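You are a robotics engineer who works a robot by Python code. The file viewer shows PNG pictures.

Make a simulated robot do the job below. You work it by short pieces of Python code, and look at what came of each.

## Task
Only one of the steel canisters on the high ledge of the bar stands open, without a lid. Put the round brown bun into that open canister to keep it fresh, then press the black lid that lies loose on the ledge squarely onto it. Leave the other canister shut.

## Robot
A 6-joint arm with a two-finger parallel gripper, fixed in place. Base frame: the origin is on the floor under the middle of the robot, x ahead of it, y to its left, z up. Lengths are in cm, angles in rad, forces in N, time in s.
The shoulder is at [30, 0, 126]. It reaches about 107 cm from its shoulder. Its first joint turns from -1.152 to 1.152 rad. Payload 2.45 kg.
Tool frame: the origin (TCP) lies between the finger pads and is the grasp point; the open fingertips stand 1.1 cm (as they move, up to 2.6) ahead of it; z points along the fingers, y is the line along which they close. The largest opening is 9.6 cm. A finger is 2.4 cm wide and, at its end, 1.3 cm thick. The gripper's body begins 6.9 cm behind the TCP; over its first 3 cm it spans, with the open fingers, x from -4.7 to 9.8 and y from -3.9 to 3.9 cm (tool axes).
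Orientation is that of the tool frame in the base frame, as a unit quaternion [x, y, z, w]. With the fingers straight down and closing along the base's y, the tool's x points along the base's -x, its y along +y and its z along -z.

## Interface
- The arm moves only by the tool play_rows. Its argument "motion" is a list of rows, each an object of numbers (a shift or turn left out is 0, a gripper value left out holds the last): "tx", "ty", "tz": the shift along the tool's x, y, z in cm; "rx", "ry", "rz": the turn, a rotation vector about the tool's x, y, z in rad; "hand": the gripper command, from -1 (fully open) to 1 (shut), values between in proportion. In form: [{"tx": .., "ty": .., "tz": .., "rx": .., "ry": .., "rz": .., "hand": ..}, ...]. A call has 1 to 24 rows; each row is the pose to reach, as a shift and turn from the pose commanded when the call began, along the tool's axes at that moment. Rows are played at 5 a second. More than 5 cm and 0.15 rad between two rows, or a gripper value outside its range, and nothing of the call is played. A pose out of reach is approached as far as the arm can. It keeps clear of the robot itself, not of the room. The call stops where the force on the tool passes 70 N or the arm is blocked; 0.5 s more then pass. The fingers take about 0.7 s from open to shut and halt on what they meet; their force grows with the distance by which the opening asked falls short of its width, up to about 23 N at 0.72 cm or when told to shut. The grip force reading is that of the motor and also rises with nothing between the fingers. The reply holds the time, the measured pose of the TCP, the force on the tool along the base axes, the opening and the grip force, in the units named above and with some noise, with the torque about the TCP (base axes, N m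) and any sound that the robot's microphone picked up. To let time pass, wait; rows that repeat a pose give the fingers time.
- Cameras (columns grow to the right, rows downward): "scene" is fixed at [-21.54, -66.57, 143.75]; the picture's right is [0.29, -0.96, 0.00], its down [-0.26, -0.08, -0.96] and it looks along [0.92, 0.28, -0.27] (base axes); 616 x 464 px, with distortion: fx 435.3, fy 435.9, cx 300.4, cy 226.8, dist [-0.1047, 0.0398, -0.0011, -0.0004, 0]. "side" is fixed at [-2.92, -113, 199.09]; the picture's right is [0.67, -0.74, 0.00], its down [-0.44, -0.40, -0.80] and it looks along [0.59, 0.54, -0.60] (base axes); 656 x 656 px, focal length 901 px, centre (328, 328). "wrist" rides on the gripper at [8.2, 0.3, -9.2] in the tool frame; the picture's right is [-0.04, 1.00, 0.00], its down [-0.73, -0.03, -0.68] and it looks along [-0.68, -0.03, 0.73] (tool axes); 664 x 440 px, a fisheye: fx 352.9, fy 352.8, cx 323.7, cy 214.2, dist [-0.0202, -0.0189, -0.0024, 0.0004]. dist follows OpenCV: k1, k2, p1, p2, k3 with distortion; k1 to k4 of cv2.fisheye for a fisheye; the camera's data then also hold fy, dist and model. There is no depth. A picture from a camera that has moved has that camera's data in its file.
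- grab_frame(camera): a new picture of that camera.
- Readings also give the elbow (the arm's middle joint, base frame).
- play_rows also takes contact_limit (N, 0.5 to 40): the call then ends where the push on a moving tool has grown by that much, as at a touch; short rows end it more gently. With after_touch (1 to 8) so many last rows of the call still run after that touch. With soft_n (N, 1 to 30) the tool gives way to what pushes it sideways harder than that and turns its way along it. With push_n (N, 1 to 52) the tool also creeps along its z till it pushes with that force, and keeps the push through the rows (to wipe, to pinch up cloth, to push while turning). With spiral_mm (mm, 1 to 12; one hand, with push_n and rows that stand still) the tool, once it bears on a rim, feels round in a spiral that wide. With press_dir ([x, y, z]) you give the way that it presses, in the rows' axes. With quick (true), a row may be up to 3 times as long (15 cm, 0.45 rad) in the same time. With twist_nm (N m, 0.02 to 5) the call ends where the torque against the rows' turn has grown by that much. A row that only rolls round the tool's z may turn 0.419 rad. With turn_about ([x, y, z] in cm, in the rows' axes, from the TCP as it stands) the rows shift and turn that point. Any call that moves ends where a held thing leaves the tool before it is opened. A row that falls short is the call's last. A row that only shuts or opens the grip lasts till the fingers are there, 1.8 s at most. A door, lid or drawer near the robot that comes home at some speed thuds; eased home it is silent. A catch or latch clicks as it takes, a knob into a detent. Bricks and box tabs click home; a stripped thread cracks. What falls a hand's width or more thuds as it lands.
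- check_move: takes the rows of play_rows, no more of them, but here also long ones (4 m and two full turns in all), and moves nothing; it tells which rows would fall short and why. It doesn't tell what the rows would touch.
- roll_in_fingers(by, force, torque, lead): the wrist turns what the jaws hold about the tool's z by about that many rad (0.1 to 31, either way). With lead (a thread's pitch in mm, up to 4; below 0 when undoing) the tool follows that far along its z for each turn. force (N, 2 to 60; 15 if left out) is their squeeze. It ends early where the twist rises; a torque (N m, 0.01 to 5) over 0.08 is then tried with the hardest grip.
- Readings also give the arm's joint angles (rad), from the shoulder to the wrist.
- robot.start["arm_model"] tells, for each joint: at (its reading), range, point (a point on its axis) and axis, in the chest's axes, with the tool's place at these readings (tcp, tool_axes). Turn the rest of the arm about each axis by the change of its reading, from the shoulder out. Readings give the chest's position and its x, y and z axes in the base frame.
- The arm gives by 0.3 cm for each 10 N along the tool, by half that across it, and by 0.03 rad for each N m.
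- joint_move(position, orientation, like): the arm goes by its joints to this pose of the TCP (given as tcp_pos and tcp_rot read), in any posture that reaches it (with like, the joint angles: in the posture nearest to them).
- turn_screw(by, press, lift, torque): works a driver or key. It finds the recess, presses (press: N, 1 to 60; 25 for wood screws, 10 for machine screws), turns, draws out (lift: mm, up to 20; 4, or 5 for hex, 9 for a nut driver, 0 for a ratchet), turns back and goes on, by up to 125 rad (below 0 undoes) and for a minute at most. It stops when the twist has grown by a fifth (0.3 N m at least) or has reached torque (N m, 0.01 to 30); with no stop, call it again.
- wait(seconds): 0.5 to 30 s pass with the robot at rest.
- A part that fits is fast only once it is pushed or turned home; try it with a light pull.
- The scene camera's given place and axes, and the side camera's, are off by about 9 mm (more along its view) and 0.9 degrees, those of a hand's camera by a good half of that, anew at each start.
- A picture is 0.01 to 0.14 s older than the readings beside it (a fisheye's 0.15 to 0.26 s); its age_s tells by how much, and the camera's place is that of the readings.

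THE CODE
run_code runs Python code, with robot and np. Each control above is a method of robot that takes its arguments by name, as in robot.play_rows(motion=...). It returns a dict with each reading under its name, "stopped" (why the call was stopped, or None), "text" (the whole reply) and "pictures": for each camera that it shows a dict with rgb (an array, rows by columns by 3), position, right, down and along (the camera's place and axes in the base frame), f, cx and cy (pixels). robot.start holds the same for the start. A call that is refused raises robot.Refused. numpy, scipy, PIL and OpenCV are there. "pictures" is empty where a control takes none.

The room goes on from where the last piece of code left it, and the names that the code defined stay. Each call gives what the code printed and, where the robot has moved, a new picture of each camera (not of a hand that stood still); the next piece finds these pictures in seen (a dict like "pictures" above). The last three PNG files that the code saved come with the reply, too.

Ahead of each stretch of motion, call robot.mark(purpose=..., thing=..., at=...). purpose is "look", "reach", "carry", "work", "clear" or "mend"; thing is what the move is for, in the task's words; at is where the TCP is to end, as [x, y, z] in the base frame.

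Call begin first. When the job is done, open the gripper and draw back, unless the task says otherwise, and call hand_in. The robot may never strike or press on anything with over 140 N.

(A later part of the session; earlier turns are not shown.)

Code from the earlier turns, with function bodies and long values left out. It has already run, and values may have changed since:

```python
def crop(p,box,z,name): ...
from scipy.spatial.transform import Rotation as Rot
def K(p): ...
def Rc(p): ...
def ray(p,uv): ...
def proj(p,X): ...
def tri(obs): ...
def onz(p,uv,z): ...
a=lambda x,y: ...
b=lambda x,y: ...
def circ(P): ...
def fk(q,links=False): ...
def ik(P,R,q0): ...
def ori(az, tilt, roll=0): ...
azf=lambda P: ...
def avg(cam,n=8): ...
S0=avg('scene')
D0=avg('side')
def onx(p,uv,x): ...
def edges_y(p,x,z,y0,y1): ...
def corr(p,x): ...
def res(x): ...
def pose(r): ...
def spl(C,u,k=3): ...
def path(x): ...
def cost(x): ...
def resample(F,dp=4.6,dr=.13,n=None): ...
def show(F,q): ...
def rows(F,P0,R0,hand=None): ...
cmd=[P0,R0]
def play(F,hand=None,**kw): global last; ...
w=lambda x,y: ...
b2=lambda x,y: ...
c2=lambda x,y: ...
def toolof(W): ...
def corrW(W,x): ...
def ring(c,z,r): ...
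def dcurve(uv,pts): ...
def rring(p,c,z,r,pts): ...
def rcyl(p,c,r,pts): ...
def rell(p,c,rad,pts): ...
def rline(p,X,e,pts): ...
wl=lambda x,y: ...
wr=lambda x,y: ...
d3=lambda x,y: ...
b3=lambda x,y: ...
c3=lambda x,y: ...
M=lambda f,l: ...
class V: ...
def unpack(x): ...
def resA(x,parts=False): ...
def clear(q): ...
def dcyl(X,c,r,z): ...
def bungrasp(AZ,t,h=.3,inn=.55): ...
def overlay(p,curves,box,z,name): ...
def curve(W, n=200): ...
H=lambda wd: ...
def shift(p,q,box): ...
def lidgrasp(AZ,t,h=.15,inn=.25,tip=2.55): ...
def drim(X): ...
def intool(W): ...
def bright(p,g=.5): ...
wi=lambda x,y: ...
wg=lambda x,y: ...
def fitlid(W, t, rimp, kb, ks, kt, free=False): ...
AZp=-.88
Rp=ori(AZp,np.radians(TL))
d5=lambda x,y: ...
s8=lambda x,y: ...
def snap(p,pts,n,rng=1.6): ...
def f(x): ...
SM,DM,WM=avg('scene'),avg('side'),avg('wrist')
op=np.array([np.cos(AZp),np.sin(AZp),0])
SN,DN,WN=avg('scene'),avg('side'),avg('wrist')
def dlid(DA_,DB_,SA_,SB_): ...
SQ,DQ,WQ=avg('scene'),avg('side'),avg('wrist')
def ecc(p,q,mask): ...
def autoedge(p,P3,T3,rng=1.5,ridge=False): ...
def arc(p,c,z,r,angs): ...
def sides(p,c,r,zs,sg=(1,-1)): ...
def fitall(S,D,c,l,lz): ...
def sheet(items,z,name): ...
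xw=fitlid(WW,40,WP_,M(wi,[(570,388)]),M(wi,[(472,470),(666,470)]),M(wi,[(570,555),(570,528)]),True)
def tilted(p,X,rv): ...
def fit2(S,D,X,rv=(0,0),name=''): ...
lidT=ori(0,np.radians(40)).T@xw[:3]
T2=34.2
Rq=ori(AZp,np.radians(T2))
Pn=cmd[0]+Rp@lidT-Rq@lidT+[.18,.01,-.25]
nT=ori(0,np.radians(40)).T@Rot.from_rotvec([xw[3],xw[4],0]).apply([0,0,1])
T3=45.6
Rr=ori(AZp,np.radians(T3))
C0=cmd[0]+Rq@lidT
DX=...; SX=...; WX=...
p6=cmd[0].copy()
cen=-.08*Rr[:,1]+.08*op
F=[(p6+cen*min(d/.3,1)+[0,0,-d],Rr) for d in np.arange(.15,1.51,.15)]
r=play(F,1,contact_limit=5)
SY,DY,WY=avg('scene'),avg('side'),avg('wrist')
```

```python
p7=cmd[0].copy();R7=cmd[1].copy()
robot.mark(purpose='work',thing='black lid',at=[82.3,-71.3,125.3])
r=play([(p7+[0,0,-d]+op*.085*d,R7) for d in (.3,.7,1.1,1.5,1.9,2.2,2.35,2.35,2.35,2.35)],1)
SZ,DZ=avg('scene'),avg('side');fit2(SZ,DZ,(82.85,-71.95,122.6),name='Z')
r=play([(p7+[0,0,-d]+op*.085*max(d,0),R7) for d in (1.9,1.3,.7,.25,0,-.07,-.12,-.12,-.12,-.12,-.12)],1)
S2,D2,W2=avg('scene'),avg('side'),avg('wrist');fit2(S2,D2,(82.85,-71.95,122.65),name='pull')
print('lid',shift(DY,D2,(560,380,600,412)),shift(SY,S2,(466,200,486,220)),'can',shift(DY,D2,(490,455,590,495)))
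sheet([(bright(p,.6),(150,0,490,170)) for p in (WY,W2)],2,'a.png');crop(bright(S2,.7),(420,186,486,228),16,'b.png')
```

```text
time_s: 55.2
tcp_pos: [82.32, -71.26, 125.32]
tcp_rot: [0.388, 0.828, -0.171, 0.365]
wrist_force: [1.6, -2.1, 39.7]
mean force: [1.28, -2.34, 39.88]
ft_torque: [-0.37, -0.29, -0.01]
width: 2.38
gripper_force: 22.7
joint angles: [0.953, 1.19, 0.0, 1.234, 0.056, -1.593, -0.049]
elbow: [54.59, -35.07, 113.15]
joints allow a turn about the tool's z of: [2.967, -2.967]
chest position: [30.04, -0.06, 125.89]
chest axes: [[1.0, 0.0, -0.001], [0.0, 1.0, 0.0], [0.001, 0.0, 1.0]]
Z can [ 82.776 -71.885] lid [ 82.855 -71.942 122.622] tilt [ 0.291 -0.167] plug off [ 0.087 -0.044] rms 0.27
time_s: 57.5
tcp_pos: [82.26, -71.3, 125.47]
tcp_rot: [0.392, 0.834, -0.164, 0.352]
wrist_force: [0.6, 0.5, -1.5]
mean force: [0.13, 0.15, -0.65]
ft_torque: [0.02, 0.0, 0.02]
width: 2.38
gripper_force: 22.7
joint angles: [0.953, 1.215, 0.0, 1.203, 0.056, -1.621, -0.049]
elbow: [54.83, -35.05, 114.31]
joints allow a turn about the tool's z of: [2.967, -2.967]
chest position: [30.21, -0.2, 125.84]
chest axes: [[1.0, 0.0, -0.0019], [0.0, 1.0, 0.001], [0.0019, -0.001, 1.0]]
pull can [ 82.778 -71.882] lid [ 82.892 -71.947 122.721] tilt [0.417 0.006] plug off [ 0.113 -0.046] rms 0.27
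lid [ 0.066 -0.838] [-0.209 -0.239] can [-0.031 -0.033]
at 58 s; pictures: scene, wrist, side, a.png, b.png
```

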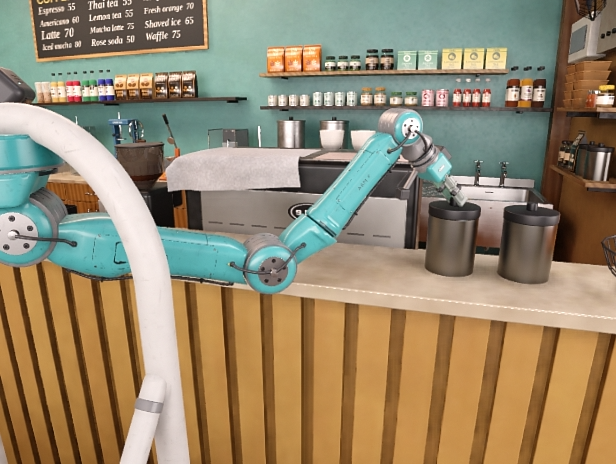

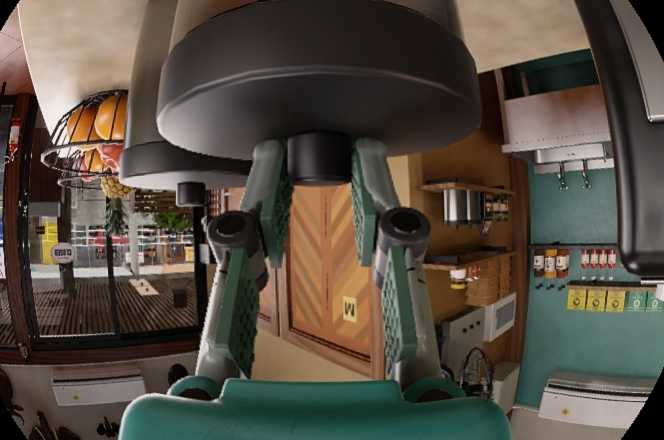

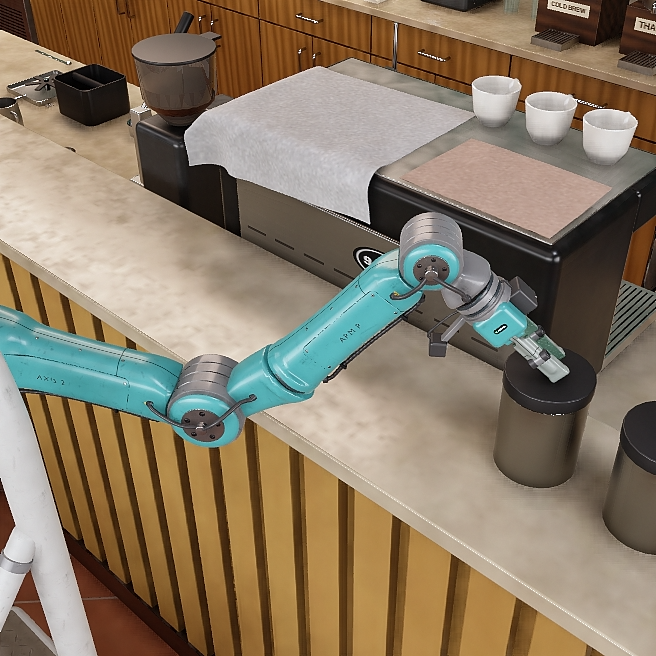

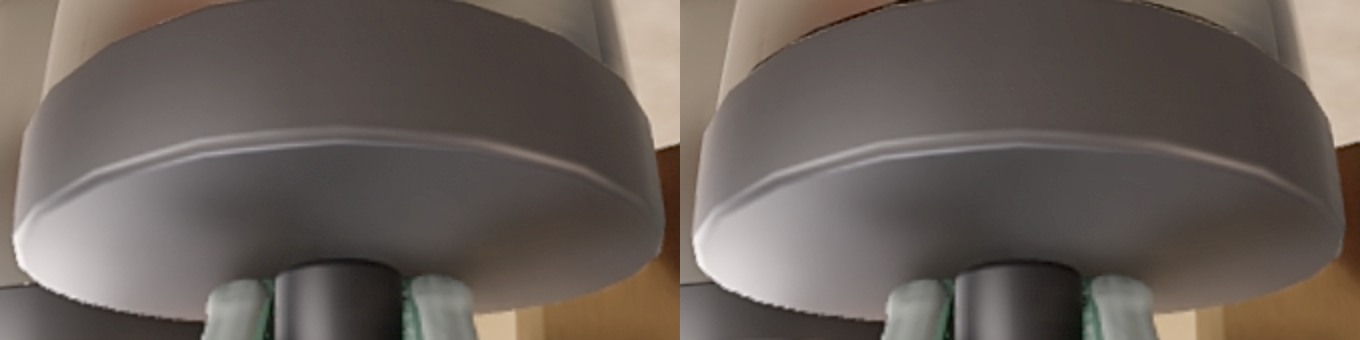

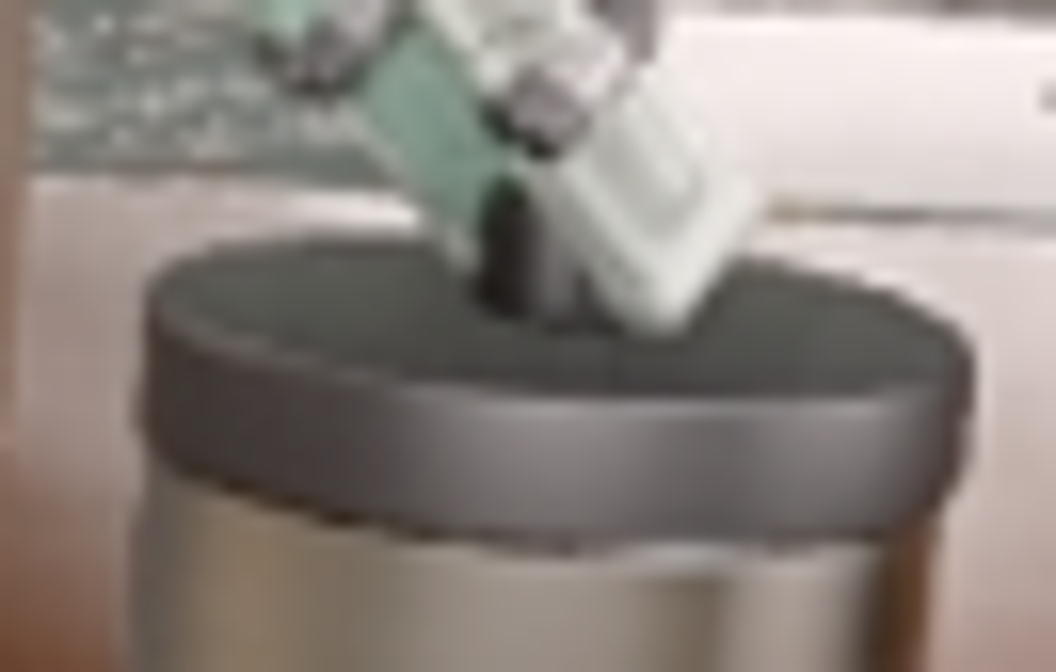

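```python
robot.mark(purpose='work',thing='black lid',at=[82.3,-71.3,125.3])
pp=lambda d:(p7+[0,0,-d]+op*.09*max(d,0),R7)
r=play([pp(d) for d in (.15,.4,.4,.8,1.3,1.7,2.0,2.0,2.0,2.0)],[1,1]+[H(3.6)]*8)
S3,D3=avg('scene'),avg('side');x3,_=fit2(S3,D3,(82.85,-71.95,122.6),name='press')
if r['stopped'] is None and r['width']>3.1 and x3[4]<122.7:
    Pe=np.array([75.5,-62.5,134.])
    F=[pp(1.2),pp(0),pp(-1.4)]+resample(curve([[*pp(-1.4)[0],AZp,T3],[*(p7+[-.6,.8,6]),AZp,T3],[*Pe,AZp,T3+2]]),2.6,.1)
    c=robot.check_move(motion=rows(F,*cmd))['text'];print(c)
    if c.startswith('every'):
        robot.mark(purpose='clear',thing='black lid',at=[float(u) for u in Pe])
        play(F,[H(3.6)]*3+[-1]*(len(F)-3))
S4,D4,W4=avg('scene'),avg('side'),avg('wrist');fit2(S4,D4,(82.85,-71.95,122.6),name='end')
print('other',shift(D0,D4,(598,400,656,556)),shift(S0,S4,(492,198,566,288)))
crop(bright(W4,.7),(130,0,530,260),3,'a.png');crop(D4,(480,320,656,560),5,'b.png');crop(S4,(405,180,575,290),7,'c.png')
```

```text
time_s: 60.0
tcp_pos: [82.36, -71.23, 125.25]
tcp_rot: [0.389, 0.828, -0.173, 0.365]
wrist_force: [-0.2, -1.4, 33.3]
mean force: [0.29, -0.88, 33.57]
ft_torque: [-0.3, -0.24, -0.05]
width: 3.67
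gripper_force: 1.0
joint angles: [0.951, 1.192, 0.0, 1.232, 0.052, -1.595, -0.049]
elbow: [54.98, -34.77, 113.28]
joints allow a turn about the tool's z of: [2.967, -2.967]
chest position: [30.12, 0.03, 125.92]
chest axes: [[1.0, 0.0, -0.0011], [0.0, 1.0, 0.0001], [0.0011, -0.0001, 1.0]]
press can [ 82.783 -71.882] lid [ 82.896 -71.935 122.623] tilt [ 0.118 -0.15 ] plug off [ 0.119 -0.048] rms 0.27
every row is in reach
time_s: 62.5
tcp_pos: [75.58, -62.46, 133.98]
tcp_rot: [0.39, 0.827, -0.172, 0.366]
wrist_force: [-0.1, 0.2, -0.3]
ft_torque: [0.01, 0.02, -0.05]
width: 9.54
gripper_force: 0.0
joint angles: [0.96, 1.196, 0.0, 1.587, 0.065, -1.948, -0.028]
elbow: [54.58, -35.25, 113.37]
joints allow a turn about the tool's z of: [2.967, -2.967]
chest position: [30.2, -0.12, 125.87]
chest axes: [[1.0, 0.0, -0.0018], [0.0, 1.0, 0.0009], [0.0018, -0.0009, 1.0]]
end can [ 82.784 -71.882] lid [ 82.908 -71.943 122.645] tilt [ 0.305 -0.052] plug off [ 0.125 -0.047] rms 0.3
other [-0.001  0.021] [-0.008  0.003]
at 62 s; pictures: scene, wrist, side, a.png, b.png, c.png
```

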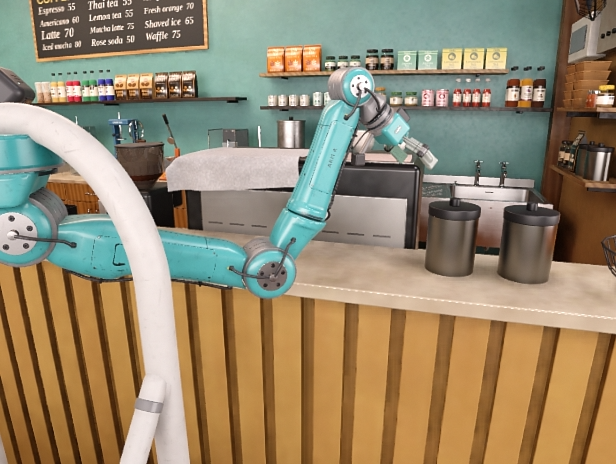

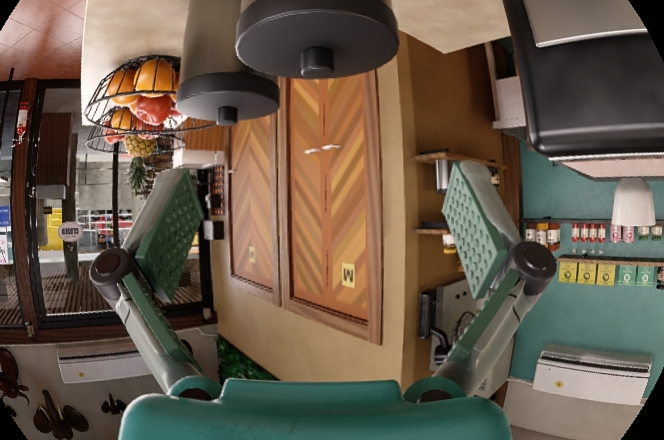

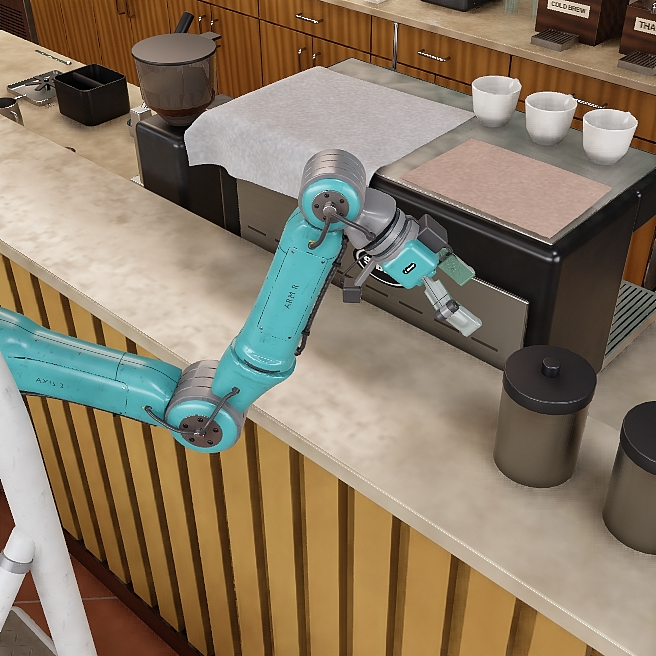

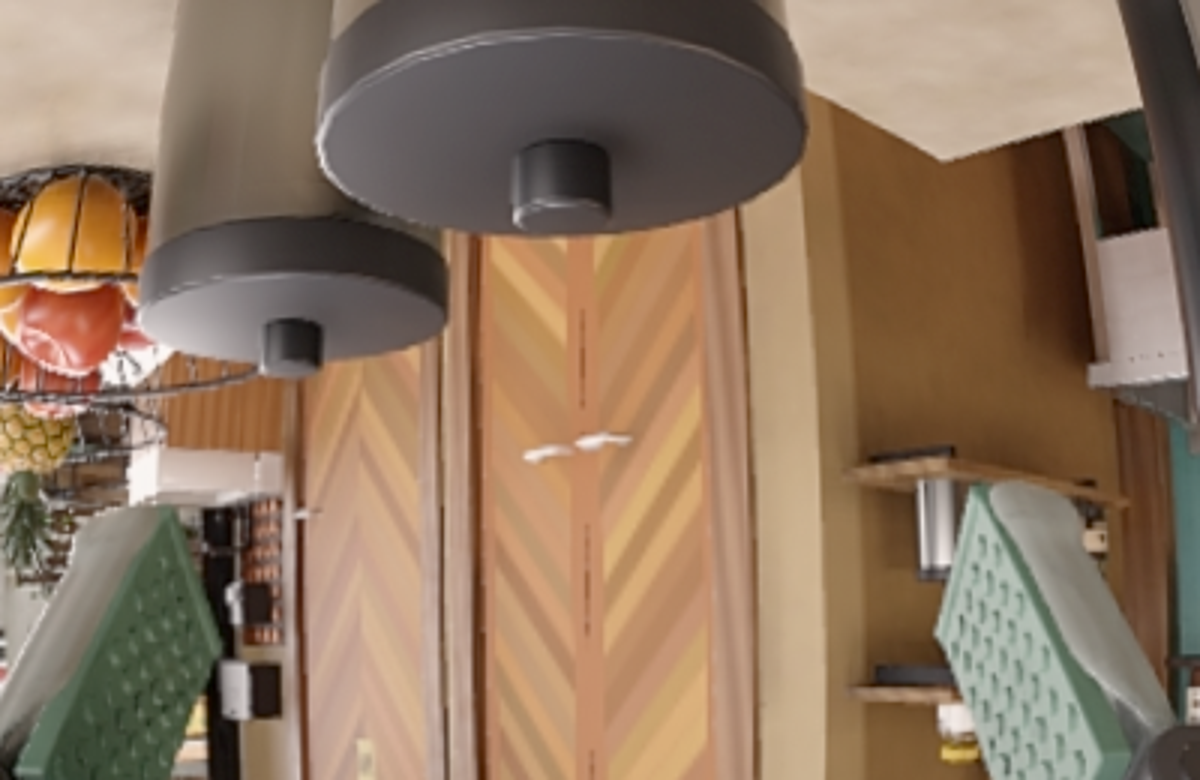

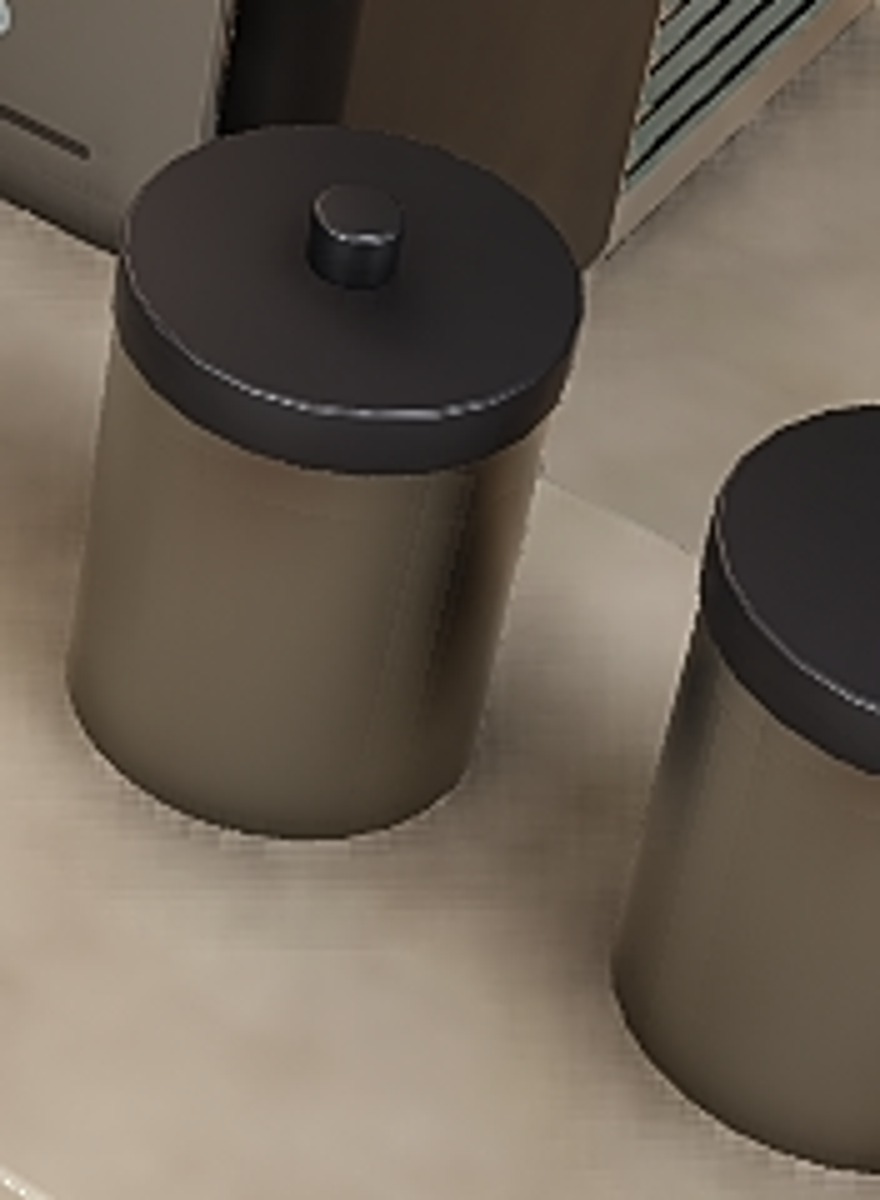

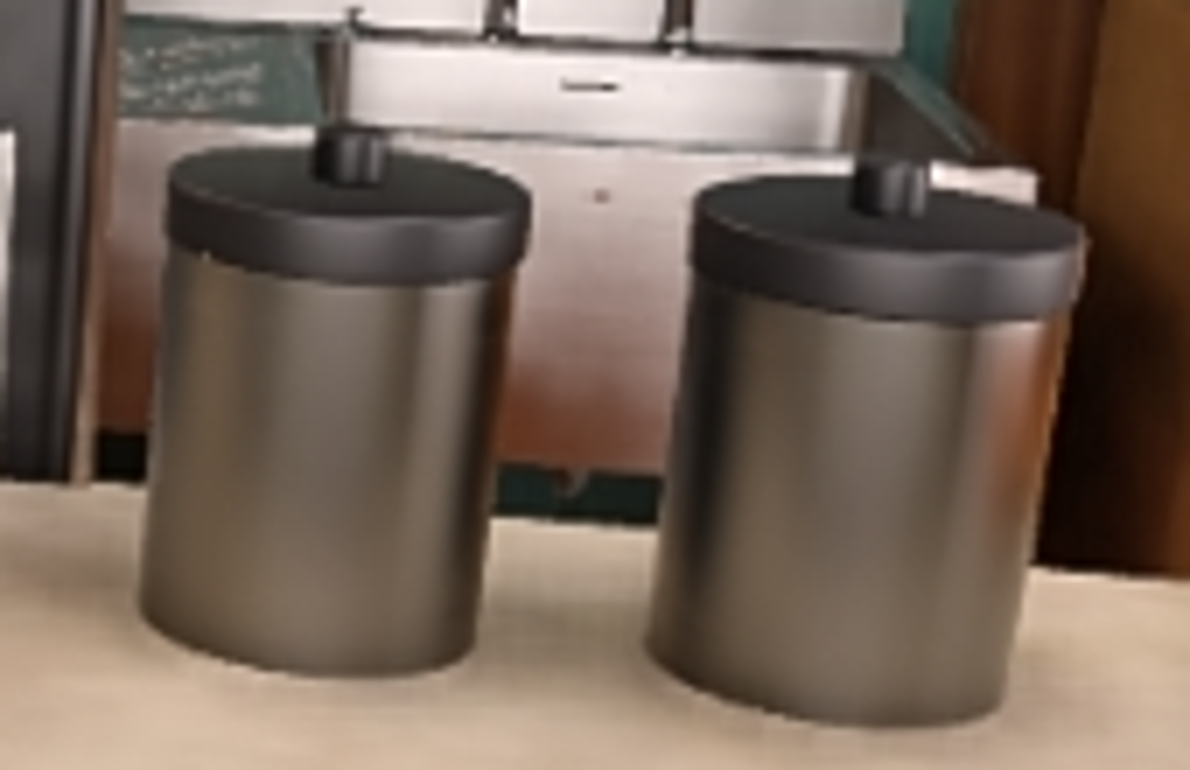

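Request:
hand_in()

```text
Handed in.
```

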